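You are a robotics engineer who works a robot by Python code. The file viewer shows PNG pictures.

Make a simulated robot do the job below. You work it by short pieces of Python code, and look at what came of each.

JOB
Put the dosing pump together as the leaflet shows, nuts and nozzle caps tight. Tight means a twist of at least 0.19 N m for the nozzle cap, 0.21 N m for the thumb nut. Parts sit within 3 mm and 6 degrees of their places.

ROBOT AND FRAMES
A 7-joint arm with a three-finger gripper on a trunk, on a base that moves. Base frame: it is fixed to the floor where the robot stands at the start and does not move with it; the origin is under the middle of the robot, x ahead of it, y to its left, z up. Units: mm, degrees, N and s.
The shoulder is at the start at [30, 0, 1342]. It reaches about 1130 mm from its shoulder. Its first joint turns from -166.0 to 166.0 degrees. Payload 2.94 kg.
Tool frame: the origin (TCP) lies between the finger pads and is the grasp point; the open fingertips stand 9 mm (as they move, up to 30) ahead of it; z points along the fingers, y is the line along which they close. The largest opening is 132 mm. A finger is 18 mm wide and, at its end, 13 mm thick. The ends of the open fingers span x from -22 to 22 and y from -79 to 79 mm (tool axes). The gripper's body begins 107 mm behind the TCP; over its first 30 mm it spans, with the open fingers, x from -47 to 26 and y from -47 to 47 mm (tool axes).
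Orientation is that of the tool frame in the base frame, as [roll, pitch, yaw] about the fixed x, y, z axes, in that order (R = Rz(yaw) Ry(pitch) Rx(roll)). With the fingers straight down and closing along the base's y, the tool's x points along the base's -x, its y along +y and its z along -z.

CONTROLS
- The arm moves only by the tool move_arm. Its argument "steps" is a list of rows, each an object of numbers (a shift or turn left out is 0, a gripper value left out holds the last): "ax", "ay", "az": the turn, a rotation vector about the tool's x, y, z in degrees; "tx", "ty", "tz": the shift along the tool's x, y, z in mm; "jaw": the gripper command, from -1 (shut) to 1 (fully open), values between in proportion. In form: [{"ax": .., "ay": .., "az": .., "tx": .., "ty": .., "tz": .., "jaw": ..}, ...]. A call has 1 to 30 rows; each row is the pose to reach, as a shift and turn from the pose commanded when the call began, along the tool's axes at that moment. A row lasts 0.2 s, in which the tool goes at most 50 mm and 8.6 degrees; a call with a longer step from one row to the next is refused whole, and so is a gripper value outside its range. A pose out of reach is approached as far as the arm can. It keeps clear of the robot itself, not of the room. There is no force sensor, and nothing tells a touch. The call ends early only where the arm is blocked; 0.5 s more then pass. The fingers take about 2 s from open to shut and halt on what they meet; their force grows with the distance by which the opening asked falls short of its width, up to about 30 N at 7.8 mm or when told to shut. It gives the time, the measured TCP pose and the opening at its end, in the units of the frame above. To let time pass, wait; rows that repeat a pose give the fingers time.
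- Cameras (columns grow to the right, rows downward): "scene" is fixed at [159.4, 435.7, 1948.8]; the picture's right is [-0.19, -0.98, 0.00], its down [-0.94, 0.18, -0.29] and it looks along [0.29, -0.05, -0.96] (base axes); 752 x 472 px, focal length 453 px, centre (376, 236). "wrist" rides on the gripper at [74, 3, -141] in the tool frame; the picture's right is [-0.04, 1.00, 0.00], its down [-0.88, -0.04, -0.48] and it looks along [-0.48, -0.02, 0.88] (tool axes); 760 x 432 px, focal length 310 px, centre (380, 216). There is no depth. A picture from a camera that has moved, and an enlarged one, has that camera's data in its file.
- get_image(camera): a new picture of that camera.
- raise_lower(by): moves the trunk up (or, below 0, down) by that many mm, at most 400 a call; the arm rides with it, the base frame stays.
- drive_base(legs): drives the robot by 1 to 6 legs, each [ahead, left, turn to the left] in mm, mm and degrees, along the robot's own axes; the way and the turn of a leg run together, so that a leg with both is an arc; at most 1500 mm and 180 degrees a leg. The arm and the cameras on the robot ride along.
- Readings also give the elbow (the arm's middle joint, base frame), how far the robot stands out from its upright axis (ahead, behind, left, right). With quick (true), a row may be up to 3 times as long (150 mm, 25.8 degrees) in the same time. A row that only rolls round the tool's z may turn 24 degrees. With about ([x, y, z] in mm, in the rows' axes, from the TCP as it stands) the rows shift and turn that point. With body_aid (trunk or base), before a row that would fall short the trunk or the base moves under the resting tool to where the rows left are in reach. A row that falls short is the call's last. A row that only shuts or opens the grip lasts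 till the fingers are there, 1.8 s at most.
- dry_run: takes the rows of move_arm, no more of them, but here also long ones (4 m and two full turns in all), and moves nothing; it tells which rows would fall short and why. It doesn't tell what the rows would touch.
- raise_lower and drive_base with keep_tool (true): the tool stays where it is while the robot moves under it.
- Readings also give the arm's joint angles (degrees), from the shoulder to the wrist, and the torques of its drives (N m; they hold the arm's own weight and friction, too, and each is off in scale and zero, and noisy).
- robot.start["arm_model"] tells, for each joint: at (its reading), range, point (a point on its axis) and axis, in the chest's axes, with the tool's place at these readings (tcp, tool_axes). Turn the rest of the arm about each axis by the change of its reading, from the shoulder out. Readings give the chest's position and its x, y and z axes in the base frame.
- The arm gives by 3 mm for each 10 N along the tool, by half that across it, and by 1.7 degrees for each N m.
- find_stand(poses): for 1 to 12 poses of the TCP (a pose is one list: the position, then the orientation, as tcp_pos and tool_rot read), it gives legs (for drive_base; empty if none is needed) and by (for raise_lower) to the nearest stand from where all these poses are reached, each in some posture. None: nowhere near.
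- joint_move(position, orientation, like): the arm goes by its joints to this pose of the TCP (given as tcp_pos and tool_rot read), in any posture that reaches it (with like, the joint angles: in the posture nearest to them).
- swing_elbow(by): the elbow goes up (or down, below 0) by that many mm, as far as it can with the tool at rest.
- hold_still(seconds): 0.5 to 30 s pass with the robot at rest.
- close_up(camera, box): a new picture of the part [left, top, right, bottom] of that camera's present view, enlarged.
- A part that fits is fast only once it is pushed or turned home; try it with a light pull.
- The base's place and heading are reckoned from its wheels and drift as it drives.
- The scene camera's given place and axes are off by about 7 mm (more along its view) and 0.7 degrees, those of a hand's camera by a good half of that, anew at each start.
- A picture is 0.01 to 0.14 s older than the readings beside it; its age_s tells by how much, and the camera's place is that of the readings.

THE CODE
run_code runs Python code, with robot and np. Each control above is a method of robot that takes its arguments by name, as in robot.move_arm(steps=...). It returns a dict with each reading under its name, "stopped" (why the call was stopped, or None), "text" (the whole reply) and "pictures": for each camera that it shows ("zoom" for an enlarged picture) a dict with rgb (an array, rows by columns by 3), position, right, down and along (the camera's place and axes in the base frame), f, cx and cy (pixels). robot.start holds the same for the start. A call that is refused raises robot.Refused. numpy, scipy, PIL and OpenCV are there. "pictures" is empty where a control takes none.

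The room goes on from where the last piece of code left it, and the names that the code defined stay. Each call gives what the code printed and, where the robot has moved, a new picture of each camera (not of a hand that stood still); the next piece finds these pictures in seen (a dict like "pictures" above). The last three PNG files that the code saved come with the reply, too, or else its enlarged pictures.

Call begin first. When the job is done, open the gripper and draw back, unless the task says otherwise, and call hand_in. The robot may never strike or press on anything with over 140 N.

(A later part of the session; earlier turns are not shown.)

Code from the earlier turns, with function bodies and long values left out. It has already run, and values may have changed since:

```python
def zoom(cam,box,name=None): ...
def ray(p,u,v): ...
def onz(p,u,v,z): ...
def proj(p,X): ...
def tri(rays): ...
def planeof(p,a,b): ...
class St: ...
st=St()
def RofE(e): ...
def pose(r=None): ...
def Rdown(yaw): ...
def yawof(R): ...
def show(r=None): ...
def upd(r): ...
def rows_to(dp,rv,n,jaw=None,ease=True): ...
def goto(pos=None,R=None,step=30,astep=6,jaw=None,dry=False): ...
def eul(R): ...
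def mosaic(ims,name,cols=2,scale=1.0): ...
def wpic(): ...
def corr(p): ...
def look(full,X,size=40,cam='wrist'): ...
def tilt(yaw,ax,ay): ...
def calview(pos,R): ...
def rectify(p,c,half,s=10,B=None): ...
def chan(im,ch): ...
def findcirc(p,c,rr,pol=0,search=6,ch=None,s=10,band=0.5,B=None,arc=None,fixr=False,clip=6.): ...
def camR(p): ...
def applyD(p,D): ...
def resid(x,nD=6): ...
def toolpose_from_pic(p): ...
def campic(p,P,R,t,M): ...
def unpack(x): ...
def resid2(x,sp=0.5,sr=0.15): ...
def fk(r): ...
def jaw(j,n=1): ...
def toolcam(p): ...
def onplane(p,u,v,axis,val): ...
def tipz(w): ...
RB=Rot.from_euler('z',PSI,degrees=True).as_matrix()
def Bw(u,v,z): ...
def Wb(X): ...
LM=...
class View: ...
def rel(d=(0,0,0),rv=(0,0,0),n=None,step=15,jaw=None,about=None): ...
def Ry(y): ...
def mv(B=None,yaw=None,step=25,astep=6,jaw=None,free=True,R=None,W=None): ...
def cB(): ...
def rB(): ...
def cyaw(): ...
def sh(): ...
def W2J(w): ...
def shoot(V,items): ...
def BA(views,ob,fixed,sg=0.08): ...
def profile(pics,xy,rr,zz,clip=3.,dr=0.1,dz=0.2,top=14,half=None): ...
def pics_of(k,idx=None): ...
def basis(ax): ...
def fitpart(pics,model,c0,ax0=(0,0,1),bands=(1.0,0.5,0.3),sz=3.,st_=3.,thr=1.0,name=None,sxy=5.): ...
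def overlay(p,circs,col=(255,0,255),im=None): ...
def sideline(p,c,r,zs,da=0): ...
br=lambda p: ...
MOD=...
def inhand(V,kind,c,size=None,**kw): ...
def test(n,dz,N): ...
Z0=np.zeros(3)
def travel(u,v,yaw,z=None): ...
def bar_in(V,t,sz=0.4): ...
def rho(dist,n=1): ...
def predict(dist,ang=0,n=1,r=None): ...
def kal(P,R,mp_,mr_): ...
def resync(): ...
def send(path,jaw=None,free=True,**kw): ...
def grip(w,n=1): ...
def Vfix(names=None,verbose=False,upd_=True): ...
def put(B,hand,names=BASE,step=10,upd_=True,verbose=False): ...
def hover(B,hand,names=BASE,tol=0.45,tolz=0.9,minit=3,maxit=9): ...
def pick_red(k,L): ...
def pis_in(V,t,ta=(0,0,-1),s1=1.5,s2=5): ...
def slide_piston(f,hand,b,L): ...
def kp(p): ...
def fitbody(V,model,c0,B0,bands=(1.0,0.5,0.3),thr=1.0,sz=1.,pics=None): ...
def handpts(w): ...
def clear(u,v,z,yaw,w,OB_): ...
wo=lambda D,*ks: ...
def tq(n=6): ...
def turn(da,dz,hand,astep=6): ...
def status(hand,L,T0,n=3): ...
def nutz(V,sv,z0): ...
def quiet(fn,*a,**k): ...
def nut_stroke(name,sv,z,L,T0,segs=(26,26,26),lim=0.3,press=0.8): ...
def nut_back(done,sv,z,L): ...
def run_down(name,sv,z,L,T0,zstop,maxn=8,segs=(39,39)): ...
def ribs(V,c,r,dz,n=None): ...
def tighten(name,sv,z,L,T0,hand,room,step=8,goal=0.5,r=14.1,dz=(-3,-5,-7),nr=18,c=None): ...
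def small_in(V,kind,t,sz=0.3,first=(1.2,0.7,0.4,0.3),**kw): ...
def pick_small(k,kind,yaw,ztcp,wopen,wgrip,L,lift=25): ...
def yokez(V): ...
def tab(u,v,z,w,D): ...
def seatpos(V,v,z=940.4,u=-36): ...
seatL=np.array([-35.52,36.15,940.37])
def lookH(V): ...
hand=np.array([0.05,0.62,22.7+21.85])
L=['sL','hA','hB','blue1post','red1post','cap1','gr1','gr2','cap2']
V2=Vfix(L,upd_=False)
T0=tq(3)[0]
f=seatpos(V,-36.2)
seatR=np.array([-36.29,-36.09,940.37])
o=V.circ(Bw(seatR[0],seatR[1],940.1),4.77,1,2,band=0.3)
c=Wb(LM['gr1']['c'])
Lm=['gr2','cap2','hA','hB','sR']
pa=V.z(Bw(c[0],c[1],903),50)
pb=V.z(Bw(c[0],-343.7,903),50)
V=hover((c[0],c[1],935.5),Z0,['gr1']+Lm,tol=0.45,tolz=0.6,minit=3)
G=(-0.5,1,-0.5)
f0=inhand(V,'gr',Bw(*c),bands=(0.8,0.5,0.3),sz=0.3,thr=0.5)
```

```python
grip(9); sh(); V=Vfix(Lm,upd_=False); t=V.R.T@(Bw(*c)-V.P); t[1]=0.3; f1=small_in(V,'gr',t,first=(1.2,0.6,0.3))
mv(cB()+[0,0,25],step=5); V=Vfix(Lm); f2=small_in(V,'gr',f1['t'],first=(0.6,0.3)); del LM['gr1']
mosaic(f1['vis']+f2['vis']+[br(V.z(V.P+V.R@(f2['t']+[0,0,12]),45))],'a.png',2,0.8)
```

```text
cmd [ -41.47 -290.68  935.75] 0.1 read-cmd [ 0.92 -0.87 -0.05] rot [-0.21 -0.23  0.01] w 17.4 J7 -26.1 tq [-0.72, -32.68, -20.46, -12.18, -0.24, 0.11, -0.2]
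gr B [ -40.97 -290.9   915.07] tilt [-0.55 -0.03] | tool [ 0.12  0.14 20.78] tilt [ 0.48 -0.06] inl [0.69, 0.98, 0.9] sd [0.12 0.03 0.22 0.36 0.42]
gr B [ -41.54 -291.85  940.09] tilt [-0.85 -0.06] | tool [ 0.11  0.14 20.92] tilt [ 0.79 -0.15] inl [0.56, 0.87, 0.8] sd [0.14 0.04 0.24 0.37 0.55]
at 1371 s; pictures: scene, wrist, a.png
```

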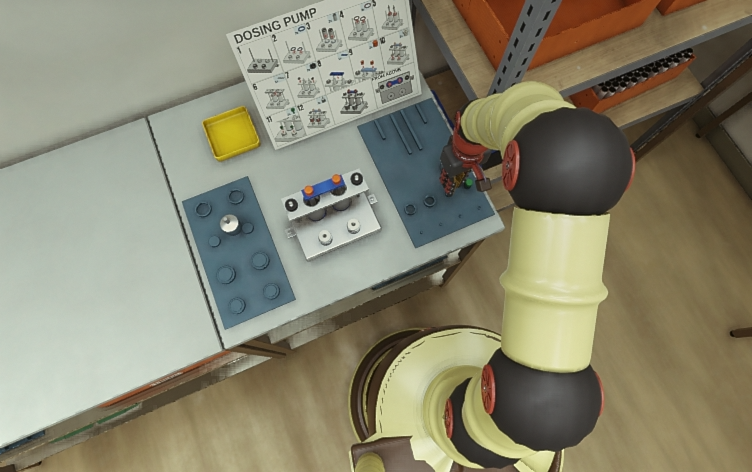

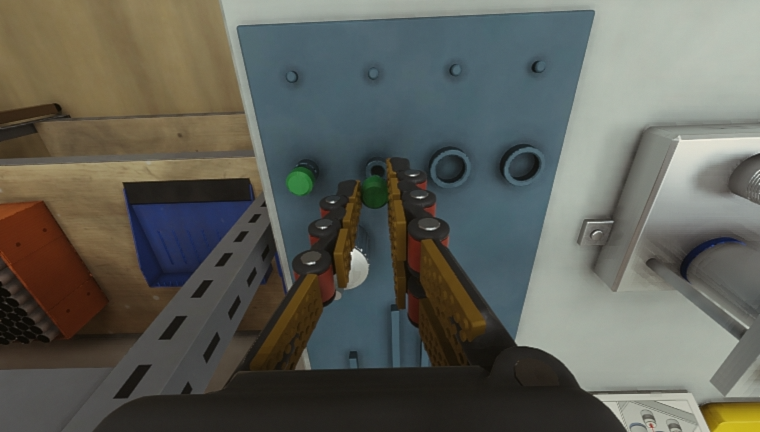

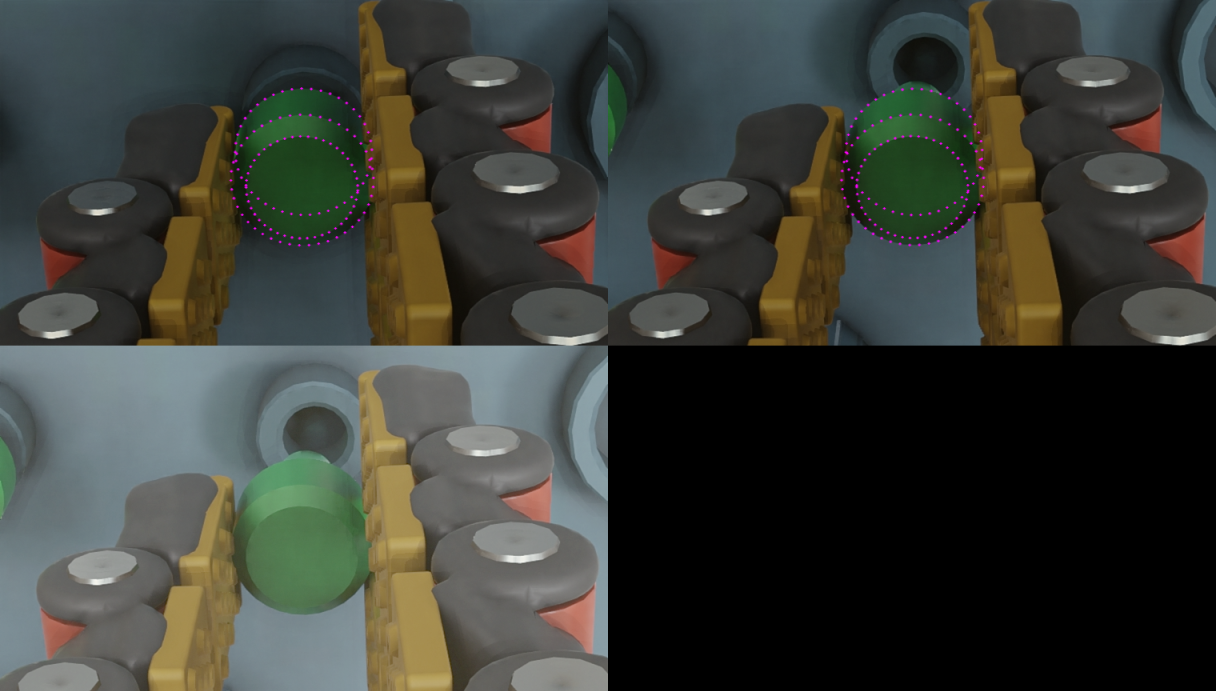

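```python
hand=np.array([0.05,0.14,20.6+28.3])
mv((-45,-288,1060),step=15); mv((-60,36,1060),step=25)
L=['sR','blue1post','red1post','blue2post','red2post','cap1','hA','hB']
V=put((seatL[0],seatL[1],985),hand,L,step=12,verbose=True); o=V.circ(LM['sL']['c'],4.77,1,2,band=0.3); print(Wb(o['c']),o['r'],o['inl'])
V=put((seatL[0],seatL[1],958),hand,L,step=10); f3=small_in(V,'gr',f2['t'],first=(0.6,0.3))
V=hover((seatL[0],seatL[1],943.5),hand,L,tol=0.35,tolz=0.8,minit=3,maxit=12)
T0=tq(3)[0]; pa=V.z(Bw(-36,36,948),50)
if np.hypot(*V.err[:2])<0.4:
    for z in (939.5,936,932.5,929,926,924):
        V=put((seatL[0],seatL[1],z),hand,L,upd_=False); dT=tq(1)[0]-T0; print(z,'dT',dT)
        if V.err[2]>2.0 or dT[1]>2: break
f3=small_in(V,'gr',f2['t'],first=(0.8,0.5,0.3))
mosaic([br(pa),br(V.z(Bw(-36,36,945),50))],'a.png',2,0.8)
```

```text
fix ['sR', 'blue1post', 'red1post', 'blue2post', 'red2post', 'cap1', 'hA', 'hB'] e [-0.22 -0.67 -0.19 -0.06  0.07 -0.02] maxres 2.5
at [-35.94  35.38 985.25] err [-0.42 -0.77  0.25] e [-0.11 -0.23  0.09] tilt [-0.13 -0.13] n 8 w 17.4 tq [-1.6, -28.4, -19.84, -14.03, -0.26, 0.03, -0.24]
[-35.54  36.17 940.1 ] 4.7657103269597565 1.0
at [-34.52  35.34 958.15] err [ 1.   -0.81  0.15] e [ 0.5  -0.46  0.09] tilt [ 0.03 -0.12] n 8 w 17.4 tq [-0.69, -29.06, -20.07, -13.01, -0.09, 0.01, -0.24]
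gr B [-34.43  35.37 985.91] tilt [-1.03 -0.23] | tool [-0.06  0.12 21.15] tilt [ 1.   -0.35] inl [0.78, 0.91, 0.84] sd [0.12 0.03 0.23 0.37 0.41]
at [-35.75  34.37 948.5 ] err [-0.23 -1.78 -1.  ] e [ 0.15 -1.52 -0.66] tilt [-0.05 -0.15] n 8 w 17.4 tq [-1.47, -28.81, -19.54, -12.69, -0.16, -0.03, -0.24]
at [-35.21  35.52 946.98] err [ 0.31 -0.63  0.48] e [ 0.32 -1.36 -0.04] tilt [-0.04 -0.16] n 8 w 17.4 tq [-0.77, -29.19, -20.2, -12.72, -0.04, -0.04, -0.3]
at [-36.29  36.23 944.36] err [-0.77  0.08  0.86] e [-0.43 -0.74  0.63] tilt [ 0.02 -0.15] n 8 w 17.4 tq [-1.29, -28.17, -19.64, -13.29, -0.02, 0.0, -0.19]
at [-35.97  36.31 943.71] err [-0.45  0.16  0.21] e [-0.7  -0.43  0.63] tilt [ 0.02 -0.13] n 8 w 17.4 tq [-0.76, -28.64, -19.85, -13.44, -0.12, -0.01, -0.29]
at [-35.6   36.27 942.98] err [-0.08  0.12 -0.52] e [-0.63 -0.23  0.08] tilt [ 0.03 -0.13] n 8 w 17.4 tq [-1.4, -28.54, -19.67, -13.1, -0.14, -0.03, -0.18]
at [-35.65  36.62 940.03] err [-0.13  0.47  0.53] e [-0.38 -0.14  0.05] tilt [-0.02 -0.15] n 8 w 17.4 tq [-1.01, -29.82, -20.09, -12.6, -0.09, -0.05, -0.26]
939.5 dT [-0.41  0.43 -0.14 -0.36 -0.02  0.06  0.  ]
at [-34.74  36.5  936.93] err [0.78 0.35 0.93] e [-0.23 -0.08  0.03] tilt [-0.05 -0.14] n 8 w 17.4 tq [-0.76, -29.98, -20.13, -12.07, -0.2, -0.05, -0.14]
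936 dT [ 0.07  0.8  -0.22 -0.21  0.04  0.14  0.  ]
at [-34.55  36.91 933.27] err [0.97 0.76 0.77] e [-0.14 -0.05  0.02] tilt [-0.   -0.15] n 7 w 17.4 tq [-1.2, -30.31, -19.72, -12.22, -0.12, -0.04, -0.21]
932.5 dT [-0.01  0.08  0.15 -0.38  0.    0.05  0.  ]
at [-34.74  37.11 929.34] err [0.78 0.96 0.34] e [-0.08 -0.03  0.01] tilt [-0.01 -0.15] n 7 w 17.4 tq [-0.82, -30.22, -20.11, -11.96, -0.07, 0.07, -0.29]
929 dT [-0.52 -0.06  0.25  0.23  0.03 -0.02 -0.02]
at [-35.71  36.56 926.21] err [-0.19  0.41  0.21] e [-0.05 -0.02  0.01] tilt [-0.02 -0.14] n 7 w 17.4 tq [-0.99, -30.33, -20.32, -12.65, -0.21, 0.05, -0.16]
926 dT [-0.03  0.32  0.19  0.15  0.01  0.08  0.01]
at [-34.64  36.56 924.54] err [0.88 0.41 0.54] e [-0.03 -0.01  0.  ] tilt [ 0.   -0.14] n 7 w 17.4 tq [-0.82, -29.66, -19.93, -11.98, -0.23, 0.0, -0.1]
924 dT [-0.04 -0.19 -0.13 -0.24  0.03  0.05 -0.01]
gr B [-34.52  36.62 952.34] tilt [-0.86 -0.1 ] | tool [-0.07  0.13 21.1 ] tilt [ 0.86 -0.23] inl [0.58, 0.98, 0.86] sd [0.12 0.03 0.23 0.37 0.41]
at 1389 s; pictures: scene, wrist, a.png
```

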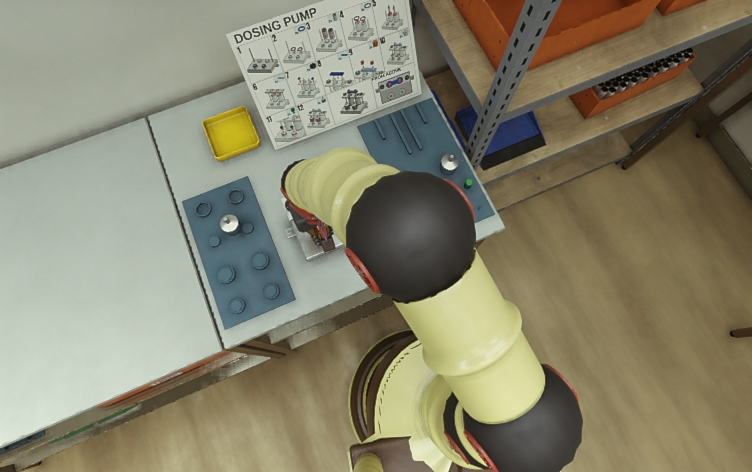

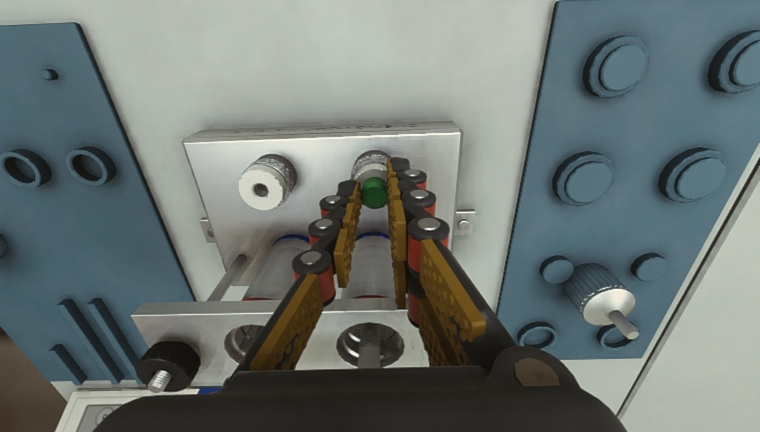

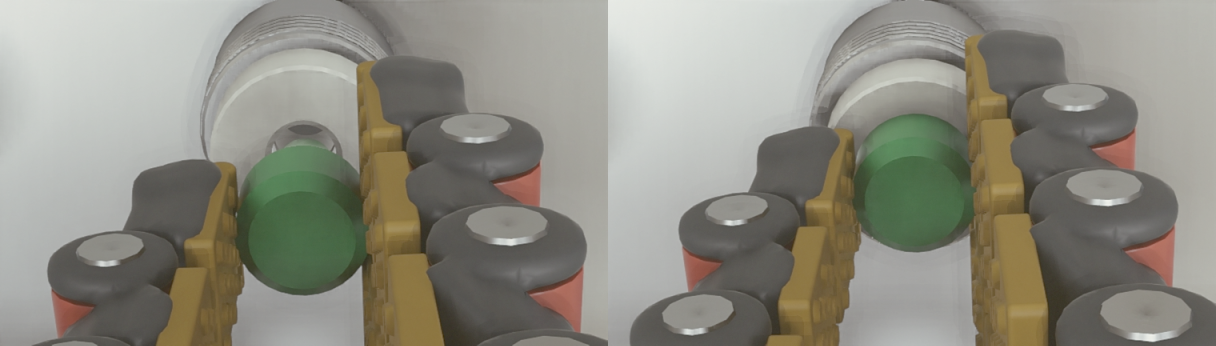

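```python
for i in range(5):
    V=put((-36,36,925),hand,L,upd_=True)
    if np.hypot(*V.err[:2])<0.4: break
for z in (923.5,922,920.5):
    V=put((-36,36,z),hand,L,upd_=False); dT=tq(2)[0]-T0; print(z,'dT',dT)
    if dT[1]>2.5: break
f3=small_in(V,'gr',f2['t'],first=(0.8,0.5,0.3))
mosaic([br(V.z(Bw(-36,36,945),50))],'a.png',1,1)
```

```text
at [-35.54  37.15 924.59] err [ 0.46  1.15 -0.41] e [ 0.26  0.82 -0.29] tilt [ 0.05 -0.14] n 7 w 17.4 tq [-0.79, -29.87, -19.35, -12.11, -0.21, 0.01, -0.21]
at [-36.14  35.51 925.07] err [-0.14 -0.49  0.07] e [ 0.06  0.22 -0.16] tilt [ 0.04 -0.13] n 7 w 17.4 tq [-0.36, -28.84, -20.23, -12.7, -0.08, 0.08, -0.3]
at [-36.24  35.74 925.36] err [-0.24 -0.26  0.36] e [-0.17 -0.04  0.17] tilt [ 0.03 -0.13] n 7 w 17.4 tq [-1.13, -29.22, -19.95, -12.16, -0.11, 0.09, -0.19]
at [-36.3   36.11 924.14] err [-0.3   0.11  0.64] e [-0.1  -0.03  0.1 ] tilt [-0.01 -0.13] n 7 w 17.4 tq [-0.95, -28.03, -19.22, -12.45, -0.18, -0.2, -0.15]
923.5 dT [-0.12  0.39  0.97  0.43  0.03 -0.12 -0.01]
at [-36.35  36.17 923.95] err [-0.35  0.17  1.95] e [-0.08 -0.02  0.08] tilt [-0.   -0.16] n 7 w 17.4 tq [-0.2, -27.23, -18.69, -12.19, -0.04, -0.21, -0.26]
922 dT [ 0.1   1.7   1.89  0.69 -0.03 -0.41 -0.01]
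at [-35.62  36.11 923.93] err [0.38 0.11 3.43] e [-0.06 -0.01  0.06] tilt [-0.   -0.16] n 7 w 17.4 tq [0.28, -25.85, -16.32, -10.3, -0.32, -0.27, -0.18]
920.5 dT [ 0.46  3.15  3.43  1.95 -0.27 -0.14 -0.04]
gr B [-35.5   36.19 951.7 ] tilt [-1.   -0.06] | tool [-0.08  0.14 21.12] tilt [ 1.   -0.22] inl [0.52, 0.94, 0.86] sd [0.12 0.03 0.23 0.38 0.43]
at 1395 s; pictures: scene, wrist, a.png
```

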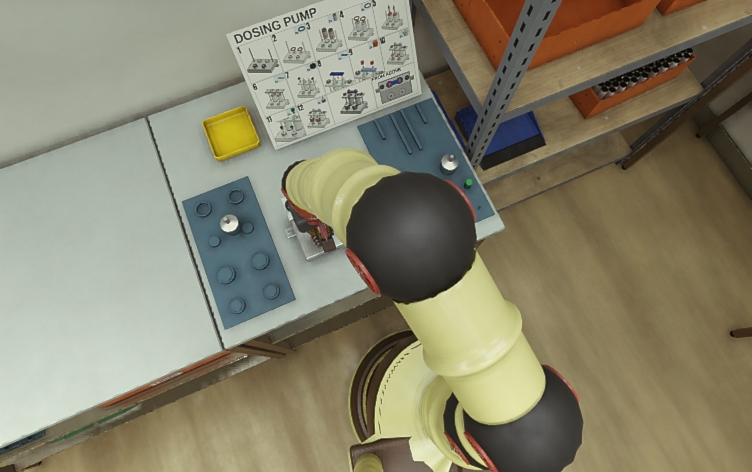

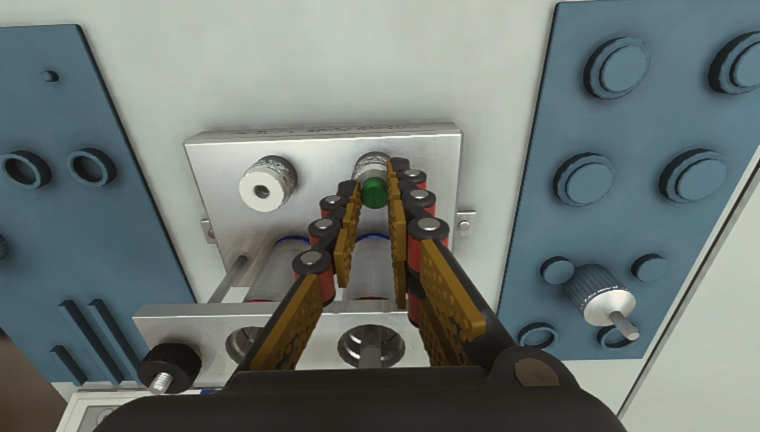

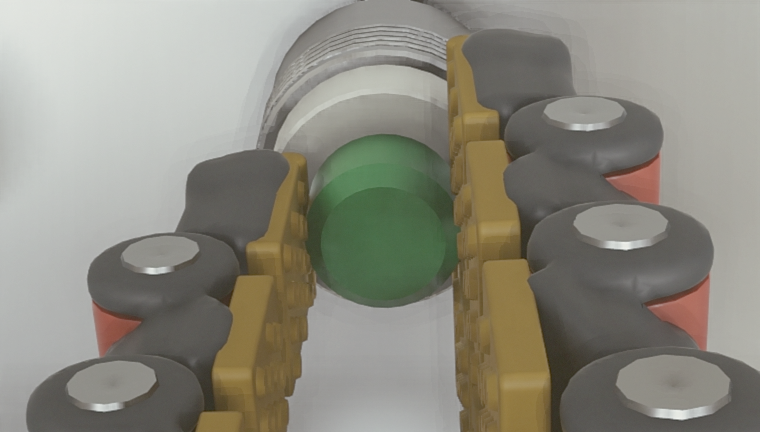

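```python
V=put((-36,36,923.2),hand,L,upd_=False); grip(30); mv(cB()+[0,0,25],step=6); V=Vfix(L); del LM['sL']
f=inhand(V,'gr',Bw(-35.8,36.1,952.25),bands=(1,0.5,0.3),sz=0.3,thr=0.5,size=40)
def seatpos2(V,v,z=940.4,u=-36):
    p=V.z(Bw(u,v,z),50); m=[dict(r=14,dz=-7.85,pol=-1,arc=[(-75,75)]),dict(r=13.98,dz=0,pol=0,arc=[(90,120),(240,270)])]
    f=fitpart([p],m,Bw(u,v,z),bands=(1.3,0.7,0.4,0.3),sz=0.1,st_=0.2,thr=0.3); print('seat',Wb(f['c']),np.degrees(RB.T@f['ax'])[:2],f['inl']); return f
fs=seatpos2(V,36)
o=V.circ(f['c'],6.98,-1,2,band=0.35,ch=(0,1,0)); print(Wb(o['c']),o['r'],o['inl'])
mosaic(f['vis']+fs['vis'],'a.png',2,0.8)
```

```text
at [-35.56  36.04 923.94] err [0.44 0.04 0.74] e [-0.03 -0.01  0.03] tilt [ 0.02 -0.15] n 7 w 17.4 tq [-0.93, -29.15, -19.5, -11.89, 0.02, -0.15, -0.28]
gr B [-35.42  36.29 952.05] tilt [-1.58  0.08] | tool [ 1.01  1.14 45.28] tilt [ 1.61 -0.11] inl [0.45, 1.0, 1.0] sd [0.15 0.05 0.29 0.39 0.54]
seat [-35.96  36.15 940.41] [ 0. -0.] [1.0, 0.85]
[-35.24  36.26 952.05] 6.90859272350754 0.4666666666666667
at 1398 s; pictures: scene, wrist, a.png
```

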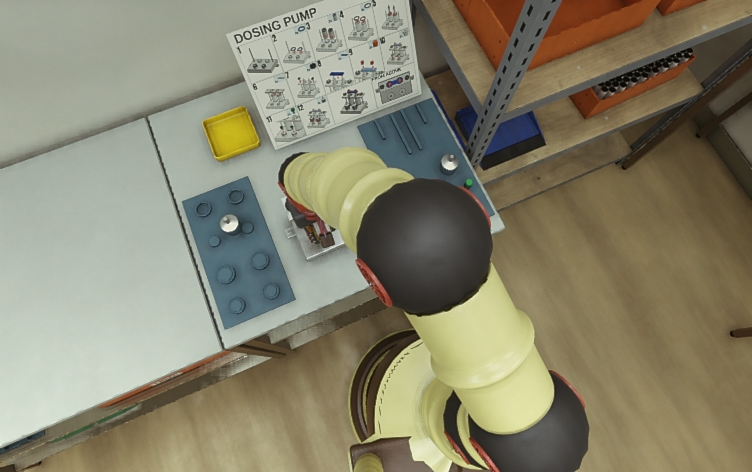

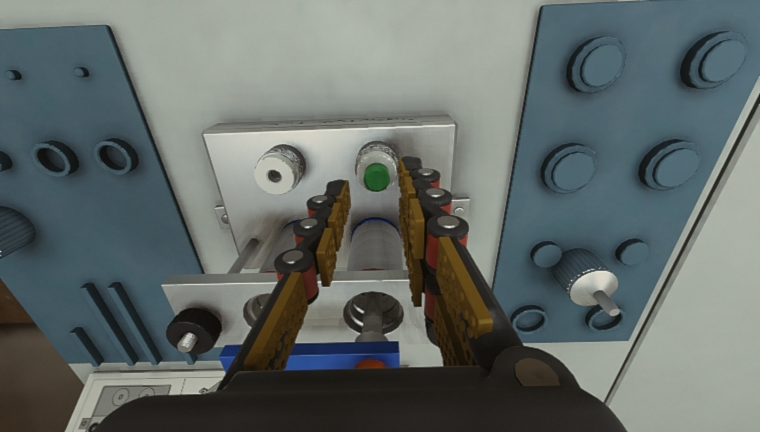

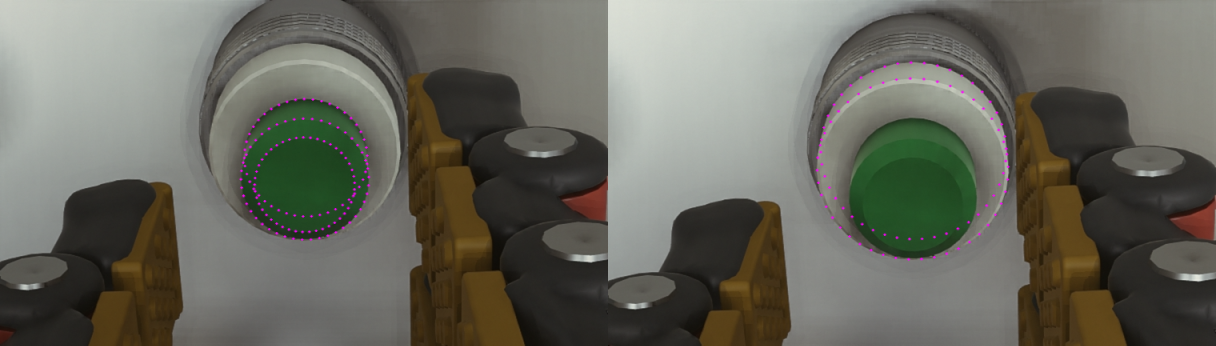

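```python
LM['gL']=dict(c=Bw(-35.4,36.29,952.2),r=6.98,pol=-1,ch=(0,1,0),s=0.15,band=0.35)
mv((-45,36,1040),step=15); mv((-45,-300,1030),step=25)
am=robot.start['arm_model']; print(am.keys() if isinstance(am,dict) else type(am)); print(am)
print({k:v for k,v in st.r.items() if k not in('pictures','text')})
```

```text
dict_keys(['at', 'range', 'point', 'axis', 'slides', 'tcp', 'tool_axes'])
{'at': [2.42, 6.93, 28.03, 101.44, 0.0, 43.43, -2.43], 'range': [[-164.0, 164.0], [-84.0, 118.0], [-26.0, 95.0], [2.0, 147.0], [-164.0, 164.0], [-115.0, 115.0], [-172.0, 172.0]], 'point': [[25.2, -1.0, -176.8], [24.4, -1.1, 1.2], [50.4, -2.4, 223.3], [211.8, -9.4, 383.4], [333.2, -14.5, 316.9], [527.4, -22.5, 114.4], [527.9, -22.4, 44.4]], 'axis': [[0.0042, 0.0008, -1.0], [0.0423, 0.9991, 0.001], [0.0423, 0.9991, 0.001], [0.0423, 0.9991, 0.001], [0.6921, -0.0286, -0.7213], [0.0423, 0.9991, 0.001], [0.0073, 0.0007, -1.0]], 'slides': [False, False, False, False, False, False, False], 'tcp': [529.4, -22.3, -153.6], 'tool_axes': [[-1.0, 0.0, -0.0073], [0.0, 1.0, 0.0007], [0.0073, 0.0007, -1.0]]}
{'stopped': None, 'clock': 1403.2, 'tcp_pos': [549.1, 163.9, 1026.1], 'tool_rot': [-179.9, 0.0, -166.9], 'gripper_width': 29.9, 'joint angles': [13.7, 7.0, 35.7, 98.9, -0.1, 38.1, -26.7], 'joint torques': [-0.46, -31.19, -21.06, -14.42, -0.2, 0.21, -0.24], 'elbow': [263.9, 228.9, 1598.3], "joints allow a turn about the tool's z of": [200.0, -140.0], 'trunk travel left (down, up)': [-302.0, 238.0], 'robot x, y, heading': [28.1, 285.0, 0.1], 'stands out': [580.0, 271.0, 278.0, 270.0], 'chest position': [34.6, 282.1, 1236.9], 'chest axes': [[1.0, -0.0006, -0.0041], [0.0006, 1.0, -0.0001], [0.0041, 0.0001, 1.0]]}
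at 1403 s; pictures: scene, wrist
```

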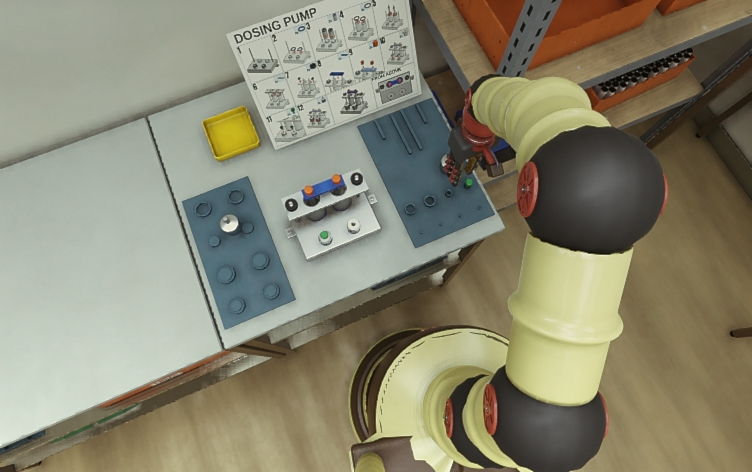

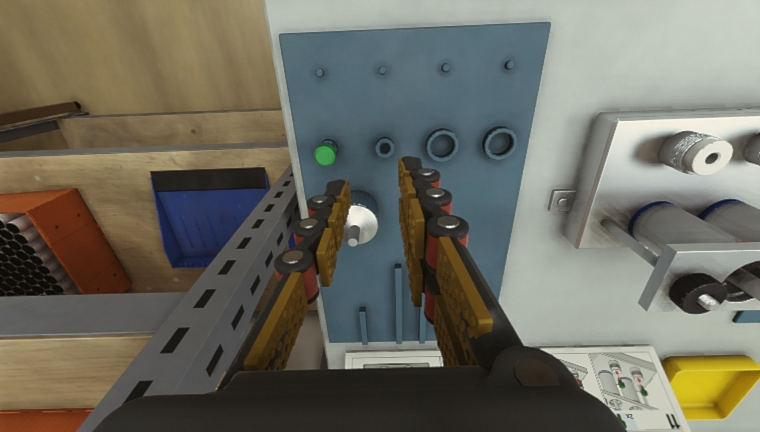

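```python
def ray(p,uv):
    d=np.array(p['along'])+(uv[0]-p['cx'])/p['f']*np.array(p['right'])+(uv[1]-p['cy'])/p['f']*np.array(p['down']); 
    P=np.array(p['position']); return Wb(P),Wb(P+d)-Wb(P)
pw,ps=seen['wrist'],seen['scene']
for nm,p,uv in (('w left',pw,(100,398)),('w corner',pw,(215,390)),('s left',ps,(527,0)),('s right',ps,(560,0))):
    P,d=ray(p,uv); print(nm,P,d/np.hypot(*d[:2]))
from PIL import Image, ImageDraw
ims=[]
for p in (pw,ps):
    im=Image.fromarray(p['rgb']).copy(); D=ImageDraw.Draw(im)
    for (u,v),col in (((20,-405),'red'),((100,-405),'green'),((20,-470),'yellow')):
        q=[tuple(proj(p,Bw(u,v,z))) for z in np.arange(600,1130 if p is pw else 1600,10)]; D.line(q,fill=col,width=1)
    ims.append(np.array(im))
Image.fromarray(ims[0]).resize((1520,864)).save('a.png'); Image.fromarray(ims[1][:250,380:]).resize((1116,750)).save('b.png')
```

```text
w left [-117.02 -293.45 1167.9 ] [ 0.71 -0.7  -0.44]
w corner [-117.02 -293.45 1167.9 ] [ 0.86 -0.52 -0.55]
s left [-361.26   54.7  1948.8 ] [ 0.69 -0.73 -0.94]
s right [-361.26   54.7  1948.8 ] [ 0.63 -0.78 -0.91]
at 1403 s; pictures: a.png, b.png
```

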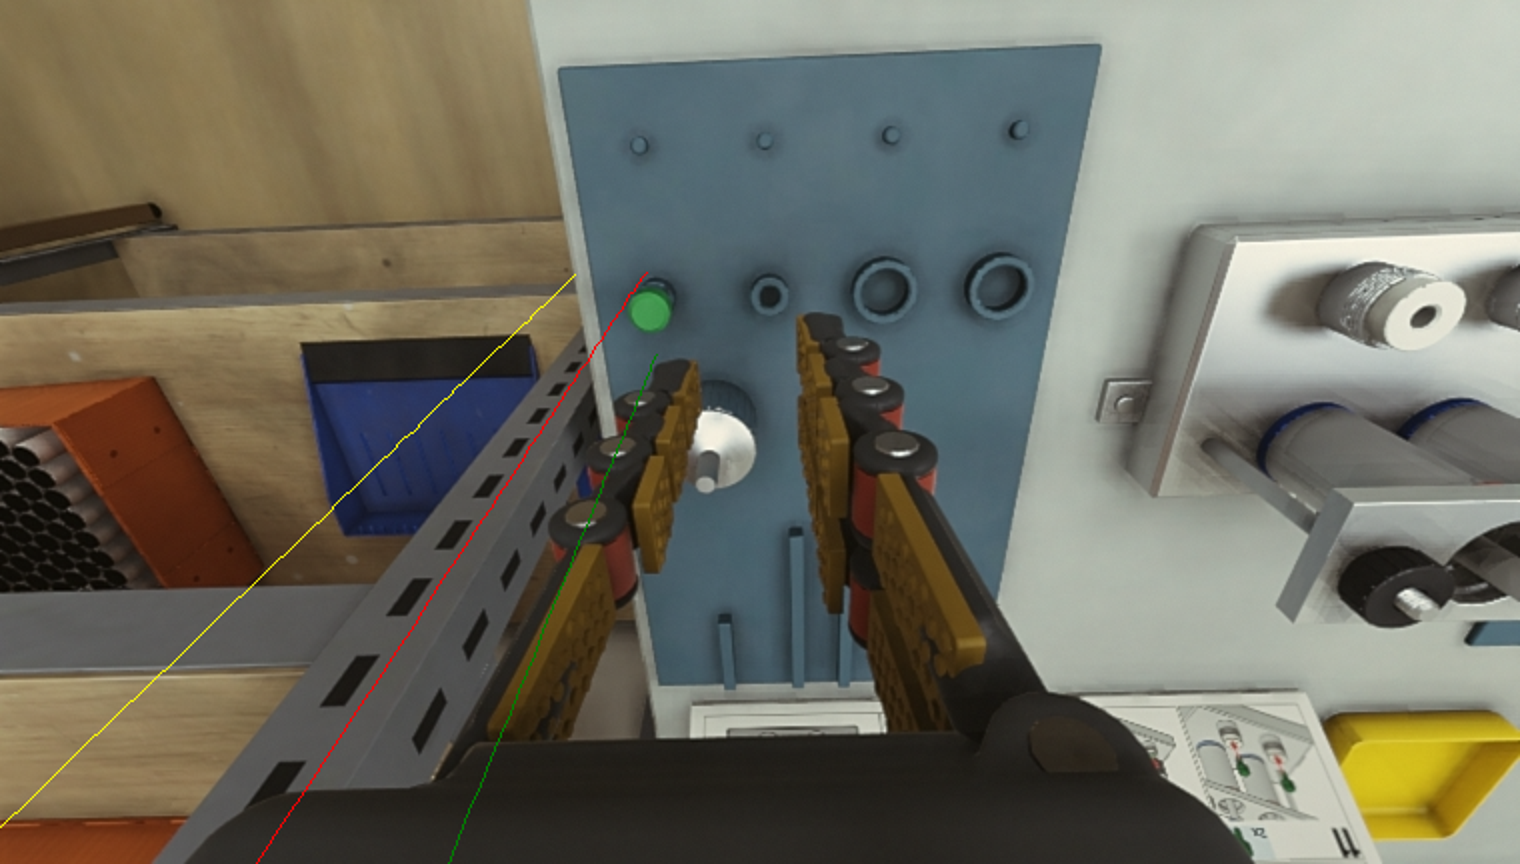

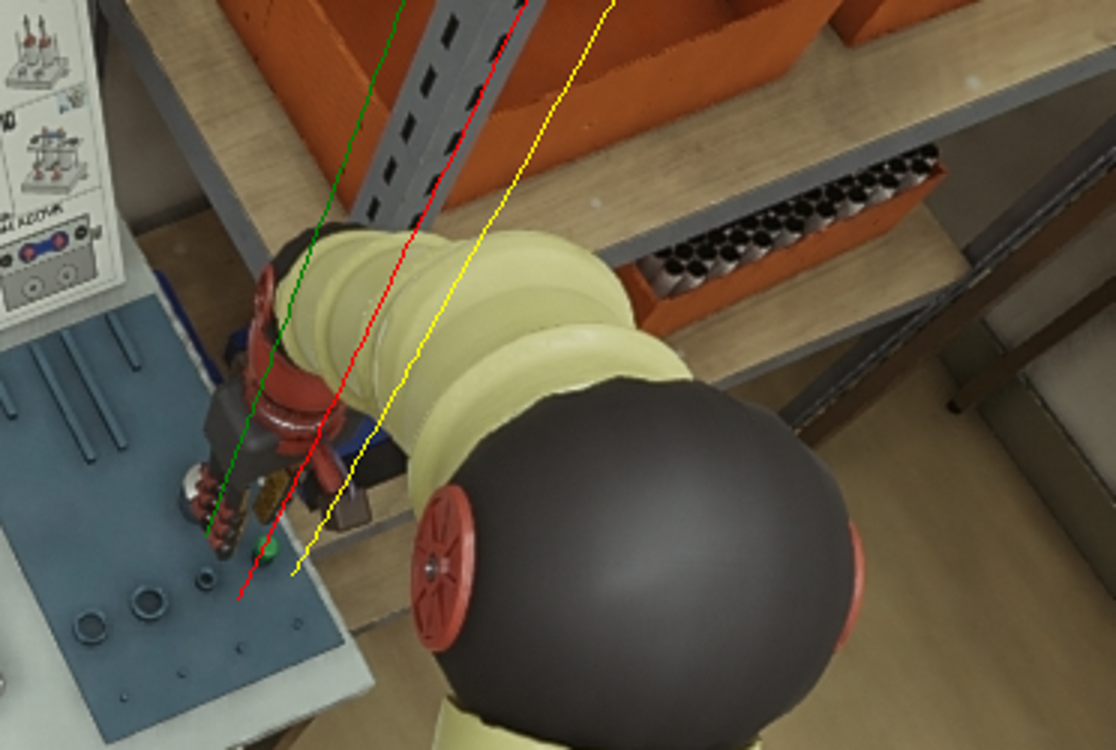

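```python
c=Wb(LM['gr2']['c']); Lm=['cap2','hA','hB','sR']
V=put((c[0],c[1],975),Z0,['gr2']+Lm,step=15); print(V.used)
V=hover((c[0],c[1],935.3),Z0,['gr2']+Lm,tol=0.45,tolz=0.6,minit=3); print(V.used)
f0=inhand(V,'gr',Bw(*c),bands=(0.8,0.5,0.3),sz=0.3,thr=0.5)
if np.hypot(*f0['t'][:2])<0.7:
    grip(9); sh(); V=Vfix(Lm,upd_=False); t=V.R.T@(Bw(*c)-V.P); t[1]=0.15; f1=small_in(V,'gr',t,first=(1.2,0.6,0.3))
    mv(cB()+[0,0,25],step=5); V=Vfix(Lm); f2=small_in(V,'gr',f1['t'],first=(0.6,0.3)); del LM['gr2']
    mosaic(f0['vis']+f1['vis']+f2['vis'],'a.png',2,0.7)
```

```text
at [ -43.   -344.49  975.26] err [-2.11 -0.74  0.26] e [-0.65 -0.22  0.07] tilt [ 0.01 -0.06] n 2 w 29.9 tq [-0.77, -32.87, -21.06, -13.72, -0.22, -0.04, -0.15]
['hA', 'hB']
at [ -40.38 -344.61  943.01] err [ 0.51 -0.86  1.71] e [ 0.26 -0.47  0.93] tilt [-0.11  0.06] n 4 w 29.9 tq [-0.65, -35.25, -21.14, -12.48, -0.04, 0.05, -0.26]
at [ -40.58 -344.15  937.39] err [ 0.3  -0.4  -0.91] e [ 0.37 -0.57 -0.08] tilt [-0.04  0.03] n 4 w 29.9 tq [-0.52, -35.01, -21.28, -11.9, -0.1, 0.01, -0.28]
at [ -40.23 -343.41  934.74] err [ 0.65  0.34 -0.56] e [ 0.69 -0.09 -0.46] tilt [-0.08  0.02] n 4 w 29.9 tq [-0.6, -35.12, -21.28, -12.04, -0.09, 0.05, -0.26]
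at [ -40.88 -344.41  935.59] err [ 0.01 -0.66  0.29] e [ 0.52 -0.56 -0.13] tilt [-0.03  0.  ] n 4 w 29.9 tq [-1.25, -34.87, -21.01, -12.24, -0.09, 0.0, -0.21]
at [ -41.51 -344.16  935.65] err [-0.62 -0.41  0.35] e [-0.07 -0.72  0.16] tilt [-0.03  0.01] n 4 w 29.9 tq [-0.83, -34.14, -21.38, -12.67, -0.16, 0.1, -0.25]
at [ -40.07 -343.7   936.06] err [0.81 0.05 0.76] e [ 0.56 -0.51  0.69] tilt [-0.04 -0.02] n 4 w 29.9 tq [-0.24, -34.59, -20.61, -12.26, -0.08, -0.02, -0.25]
at [ -40.57 -343.8   936.28] err [ 0.31 -0.05  0.98] e [ 0.66 -0.42  1.26] tilt [-0.05 -0.03] n 4 w 29.9 tq [-0.54, -34.38, -21.38, -12.88, -0.15, 0.08, -0.22]
at [ -40.9  -343.81  935.46] err [-0.02 -0.06  0.16] e [ 0.48 -0.36  1.07] tilt [-0.05 -0.  ] n 4 w 29.9 tq [-0.71, -35.5, -21.24, -12.51, -0.1, 0.04, -0.24]
['gr2', 'cap2', 'hA', 'hB']
gr B [ -40.83 -343.75  915.09] tilt [-0.74 -0.12] | tool [-0.09  0.06 20.37] tilt [ 0.79 -0.12] inl [0.77, 1.0, 1.0] sd [0.12 0.03 0.22 0.31 0.4 ]
cmd [ -41.38 -343.45  934.38] 0.1 read-cmd [-0.57 -1.03  0.02] rot [-0.1  -0.05  0.1 ] w 16.8 J7 -31.1 tq [-0.93, -34.8, -21.13, -12.53, -0.14, 0.01, -0.2]
gr B [ -40.65 -343.64  915.22] tilt [-0.65  0.05] | tool [-0.91  0.23 19.48] tilt [0.7  0.02] inl [0.72, 1.0, 0.86] sd [0.12 0.04 0.22 0.37 0.44]
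gr B [ -40.83 -343.23  941.78] tilt [-0.94  0.22] | tool [-0.94  0.26 19.57] tilt [0.93 0.09] inl [0.52, 1.0, 0.76] sd [0.15 0.04 0.24 0.38 0.62]
at 1412 s; pictures: scene, wrist, a.png
```

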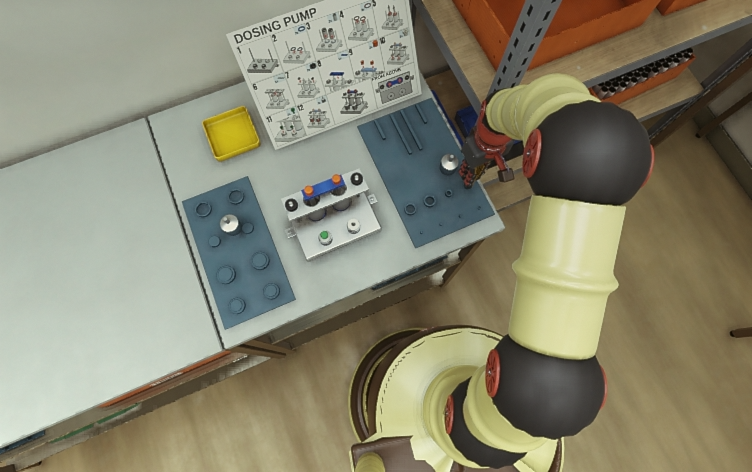

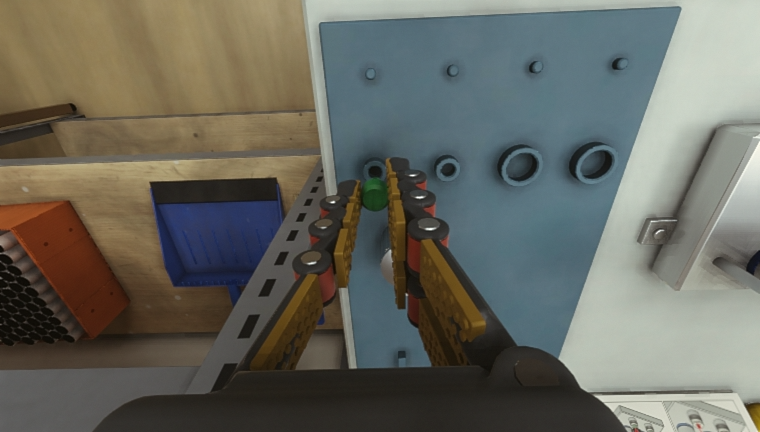

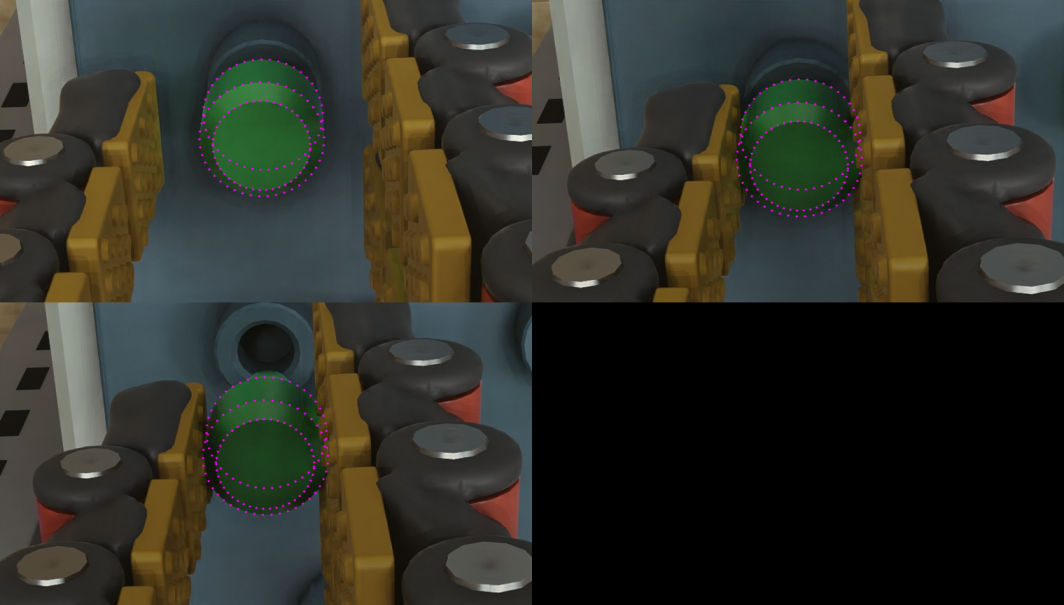

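```python
hand=np.array([-0.88,0.24,19.35+28.3])
mv((-50,-320,1060),step=15); mv((-60,-36,1060),step=25)
L=['hA','hB','blue1post','red1post','cap1','cap2','gL']
V=put((seatR[0],seatR[1],985),hand,L,step=12,verbose=True); o=V.circ(LM['sR']['c'],4.77,1,2,band=0.3); print(Wb(o['c']),o['r'],o['inl'])
tg=Wb(o['c'])[:2]
V=put((tg[0],tg[1],958),hand,L,step=10,verbose=True); f3=small_in(V,'gr',f2['t'],first=(0.6,0.3))
V=hover((tg[0],tg[1],943.5),hand,L,tol=0.35,tolz=0.8,minit=3,maxit=12)
T0=tq(3)[0]; pa=V.z(Bw(-36,-36,948),50)
if np.hypot(*V.err[:2])<0.4:
    for z in (939.5,936,932.5,929,926):
        V=put((-36.15,-36,z),hand,L,upd_=False); dT=tq(1)[0]-T0; print(z,'dT',dT)
        if V.err[2]>2.0 or dT[1]>2: break
f3=small_in(V,'gr',f2['t'],first=(0.8,0.5,0.3))
mosaic([br(pa),br(V.z(Bw(-36,-36,945),50))],'a.png',2,0.8)
```

```text
miss cap2 (np.float64(4.01), np.float64(0.39), np.float64(0.66))
  fix ['hA', 'hB', 'blue1post', 'red1post', 'cap1', 'gL'] e [ 0.56 -0.12 -0.19 -0.03  0.08  0.05] maxres 2.5
at [-37.09 -34.63 984.81] err [-0.8   1.46 -0.19] e [-0.32  0.51 -0.07] tilt [0.08 0.1 ] n 6 w 16.8 tq [-0.72, -26.89, -19.5, -13.56, -0.04, -0.04, -0.24]
[-36.41 -35.89 940.1 ] 4.764951842573972 1.0
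  miss cap2 (np.float64(4.07), np.float64(0.26), np.float64(0.6))
  fix ['hA', 'hB', 'blue1post', 'red1post', 'cap1', 'gL'] e [-0.67 -0.07  0.25  0.04  0.14  0.04] maxres 2.2
at [-36.19 -35.67 958.71] err [0.22 0.22 0.71] e [0.16 0.1  0.41] tilt [-0.04  0.16] n 6 w 16.8 tq [-1.01, -27.86, -19.91, -12.79, -0.23, -0.05, -0.21]
gr B [-35.99 -35.74 986.62] tilt [-0.9  -0.47] | tool [-1.06  0.25 19.74] tilt [ 0.94 -0.31] inl [0.67, 0.98, 0.68] sd [0.12 0.03 0.24 0.4  0.43]
at [-36.19 -35.3  949.29] err [ 0.22  0.59 -0.21] e [0.2  0.47 0.  ] tilt [0.04 0.12] n 4 w 16.8 tq [-0.7, -28.34, -19.45, -12.75, -0.02, 0.0, -0.2]
at [-36.41 -36.31 947.27] err [-0.   -0.42  0.77] e [ 0.15 -0.05  0.57] tilt [-0.03  0.15] n 6 w 16.8 tq [-0.77, -28.39, -19.82, -12.58, -0.23, -0.01, -0.22]
at [-37.17 -35.7  943.75] err [-0.76  0.19  0.25] e [-0.49  0.1   0.53] tilt [0.02 0.15] n 4 w 16.8 tq [-1.28, -28.63, -19.55, -12.28, -0.09, -0.02, -0.22]
at [-36.89 -35.41 944.12] err [-0.48  0.48  0.62] e [-0.72  0.43  0.87] tilt [-0.02  0.15] n 5 w 16.8 tq [-0.72, -27.51, -19.82, -12.79, -0.09, 0.08, -0.2]
at [-36.1  -35.74 943.71] err [0.3  0.15 0.21] e [-0.36  0.44  0.81] tilt [0.09 0.13] n 6 w 16.8 tq [-0.54, -28.22, -19.98, -13.02, -0.09, 0.02, -0.25]
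at [-35.99 -36.62 939.42] err [ 0.16 -0.62 -0.08] e [-0.22  0.26  0.49] tilt [0.06 0.15] n 5 w 16.8 tq [-0.83, -28.31, -19.61, -11.6, -0.22, 0.09, -0.17]
939.5 dT [ 0.11  0.28  0.14 -0.11 -0.03  0.1  -0.01]
at [-35.98 -36.28 936.77] err [ 0.17 -0.28  0.77] e [-0.13  0.16  0.29] tilt [0.05 0.12] n 6 w 16.8 tq [-0.28, -28.15, -19.73, -12.6, 0.0, 0.19, -0.21]
936 dT [ 0.18 -1.07  0.21 -0.18 -0.02 -0.04 -0.03]
at [-36.63 -35.93 932.55] err [-0.48  0.07  0.05] e [-0.08  0.09  0.18] tilt [0.02 0.1 ] n 6 w 16.8 tq [-0.57, -28.75, -19.77, -12.64, -0.04, 0.16, -0.28]
932.5 dT [-0.01 -0.28  0.55  0.47 -0.02  0.04 -0.01]
at [-35.4  -36.17 930.07] err [ 0.75 -0.17  1.07] e [-0.05  0.06  0.11] tilt [0.07 0.12] n 5 w 16.8 tq [-0.71, -28.61, -19.99, -12.68, -0.03, -0.02, -0.25]
929 dT [-0.07 -0.36 -0.12  0.5   0.03 -0.05 -0.06]
at [-36.43 -36.24 926.3 ] err [-0.28 -0.24  0.3 ] e [-0.03  0.03  0.06] tilt [0.07 0.12] n 6 w 16.8 tq [-0.73, -29.01, -19.55, -11.7, -0.06, 0.06, -0.28]
926 dT [ 0.19 -0.39  0.03  0.36  0.01 -0.   -0.03]
gr B [-36.29 -36.29 954.17] tilt [-0.81 -0.17] | tool [-1.05  0.26 19.78] tilt [ 0.74 -0.05] inl [0.53, 1.0, 0.84] sd [0.12 0.04 0.23 0.38 0.47]
at 1429 s; pictures: scene, wrist, a.png
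```

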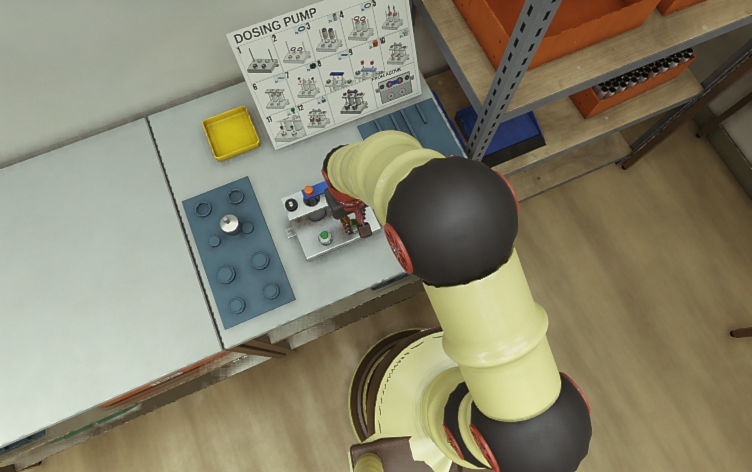

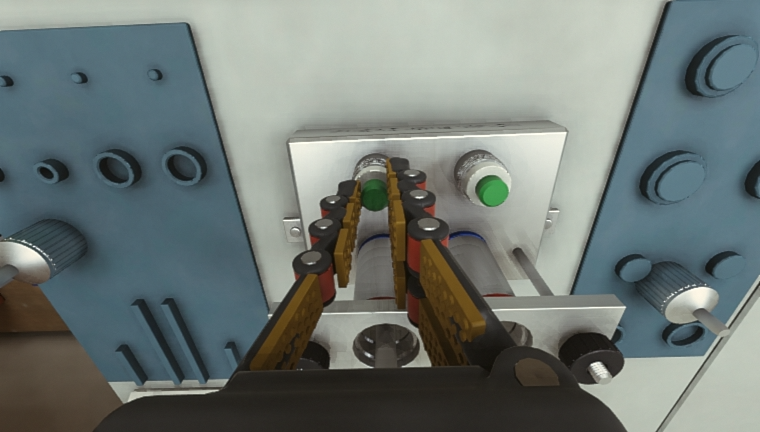

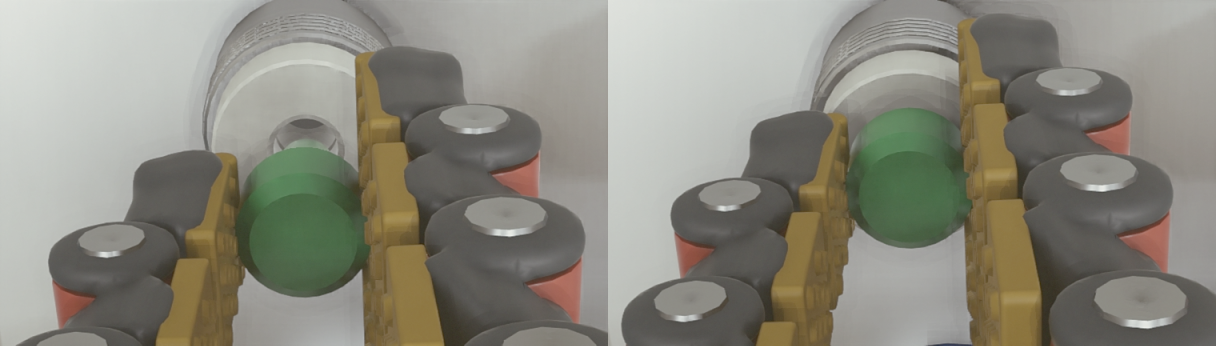

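```python
for z in (923.8,922.3,920.8):
    V=put((-36,-36,z),hand,L,upd_=False); dT=tq(2)[0]-T0; print(z,'dT',dT)
    if dT[1]>2.5: break
V=put((-36,-36,923.2),hand,L,upd_=False); grip(30); mv(cB()+[0,0,25],step=6); V=Vfix(L); del LM['sR']
f=inhand(V,'gr',Bw(-36,-36.1,952.25),bands=(1,0.5,0.3),sz=0.3,thr=0.5,size=40)
fs=seatpos2(V,-36)
LM['gR']=dict(c=f['c']+[0,0,0.15],r=6.98,pol=-1,ch=(0,1,0),s=0.15,band=0.35)
mosaic(f['vis']+fs['vis'],'a.png',2,0.8)
```

```text
at [-36.26 -35.25 925.46] err [-0.26  0.75  1.66] e [-0.02  0.02  0.04] tilt [-0.    0.15] n 6 w 16.8 tq [-1.15, -28.79, -19.54, -12.44, -0.09, 0.05, -0.19]
923.8 dT [ 0.05 -0.41 -0.05  0.25 -0.04  0.01  0.04]
at [-35.66 -34.87 923.79] err [0.34 1.13 1.49] e [-0.01  0.02  0.03] tilt [0.08 0.12] n 5 w 16.8 tq [-0.73, -27.52, -19.25, -12.21, -0.1, -0.07, -0.26]
922.3 dT [ 0.22 -0.14  0.73  0.7  -0.06 -0.07  0.04]
at [-35.25 -35.02 923.83] err [0.75 0.98 3.03] e [-0.01  0.01  0.02] tilt [0.08 0.1 ] n 6 w 16.8 tq [-0.28, -24.64, -15.22, -9.03, -0.19, 0.41, -0.23]
920.8 dT [ 0.27  3.1   3.72  3.01 -0.1   0.24  0.02]
at [-35.51 -35.66 923.84] err [0.49 0.34 0.64] e [-0.01  0.01  0.01] tilt [0.09 0.15] n 6 w 16.8 tq [-1.26, -29.58, -20.19, -11.83, -0.26, 0.11, -0.12]
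gr B [-35.94 -36.59 952.09] tilt [-1.67  0.21] | tool [-2.38 -1.24 43.53] tilt [1.65 0.27] inl [0.56, 0.96, 1.0] sd [0.16 0.04 0.28 0.36 0.56]
seat [-36.65 -36.68 940.4 ] [-0.    0.02] [1.0, 0.65]
at 1437 s; pictures: scene, wrist, a.png
```

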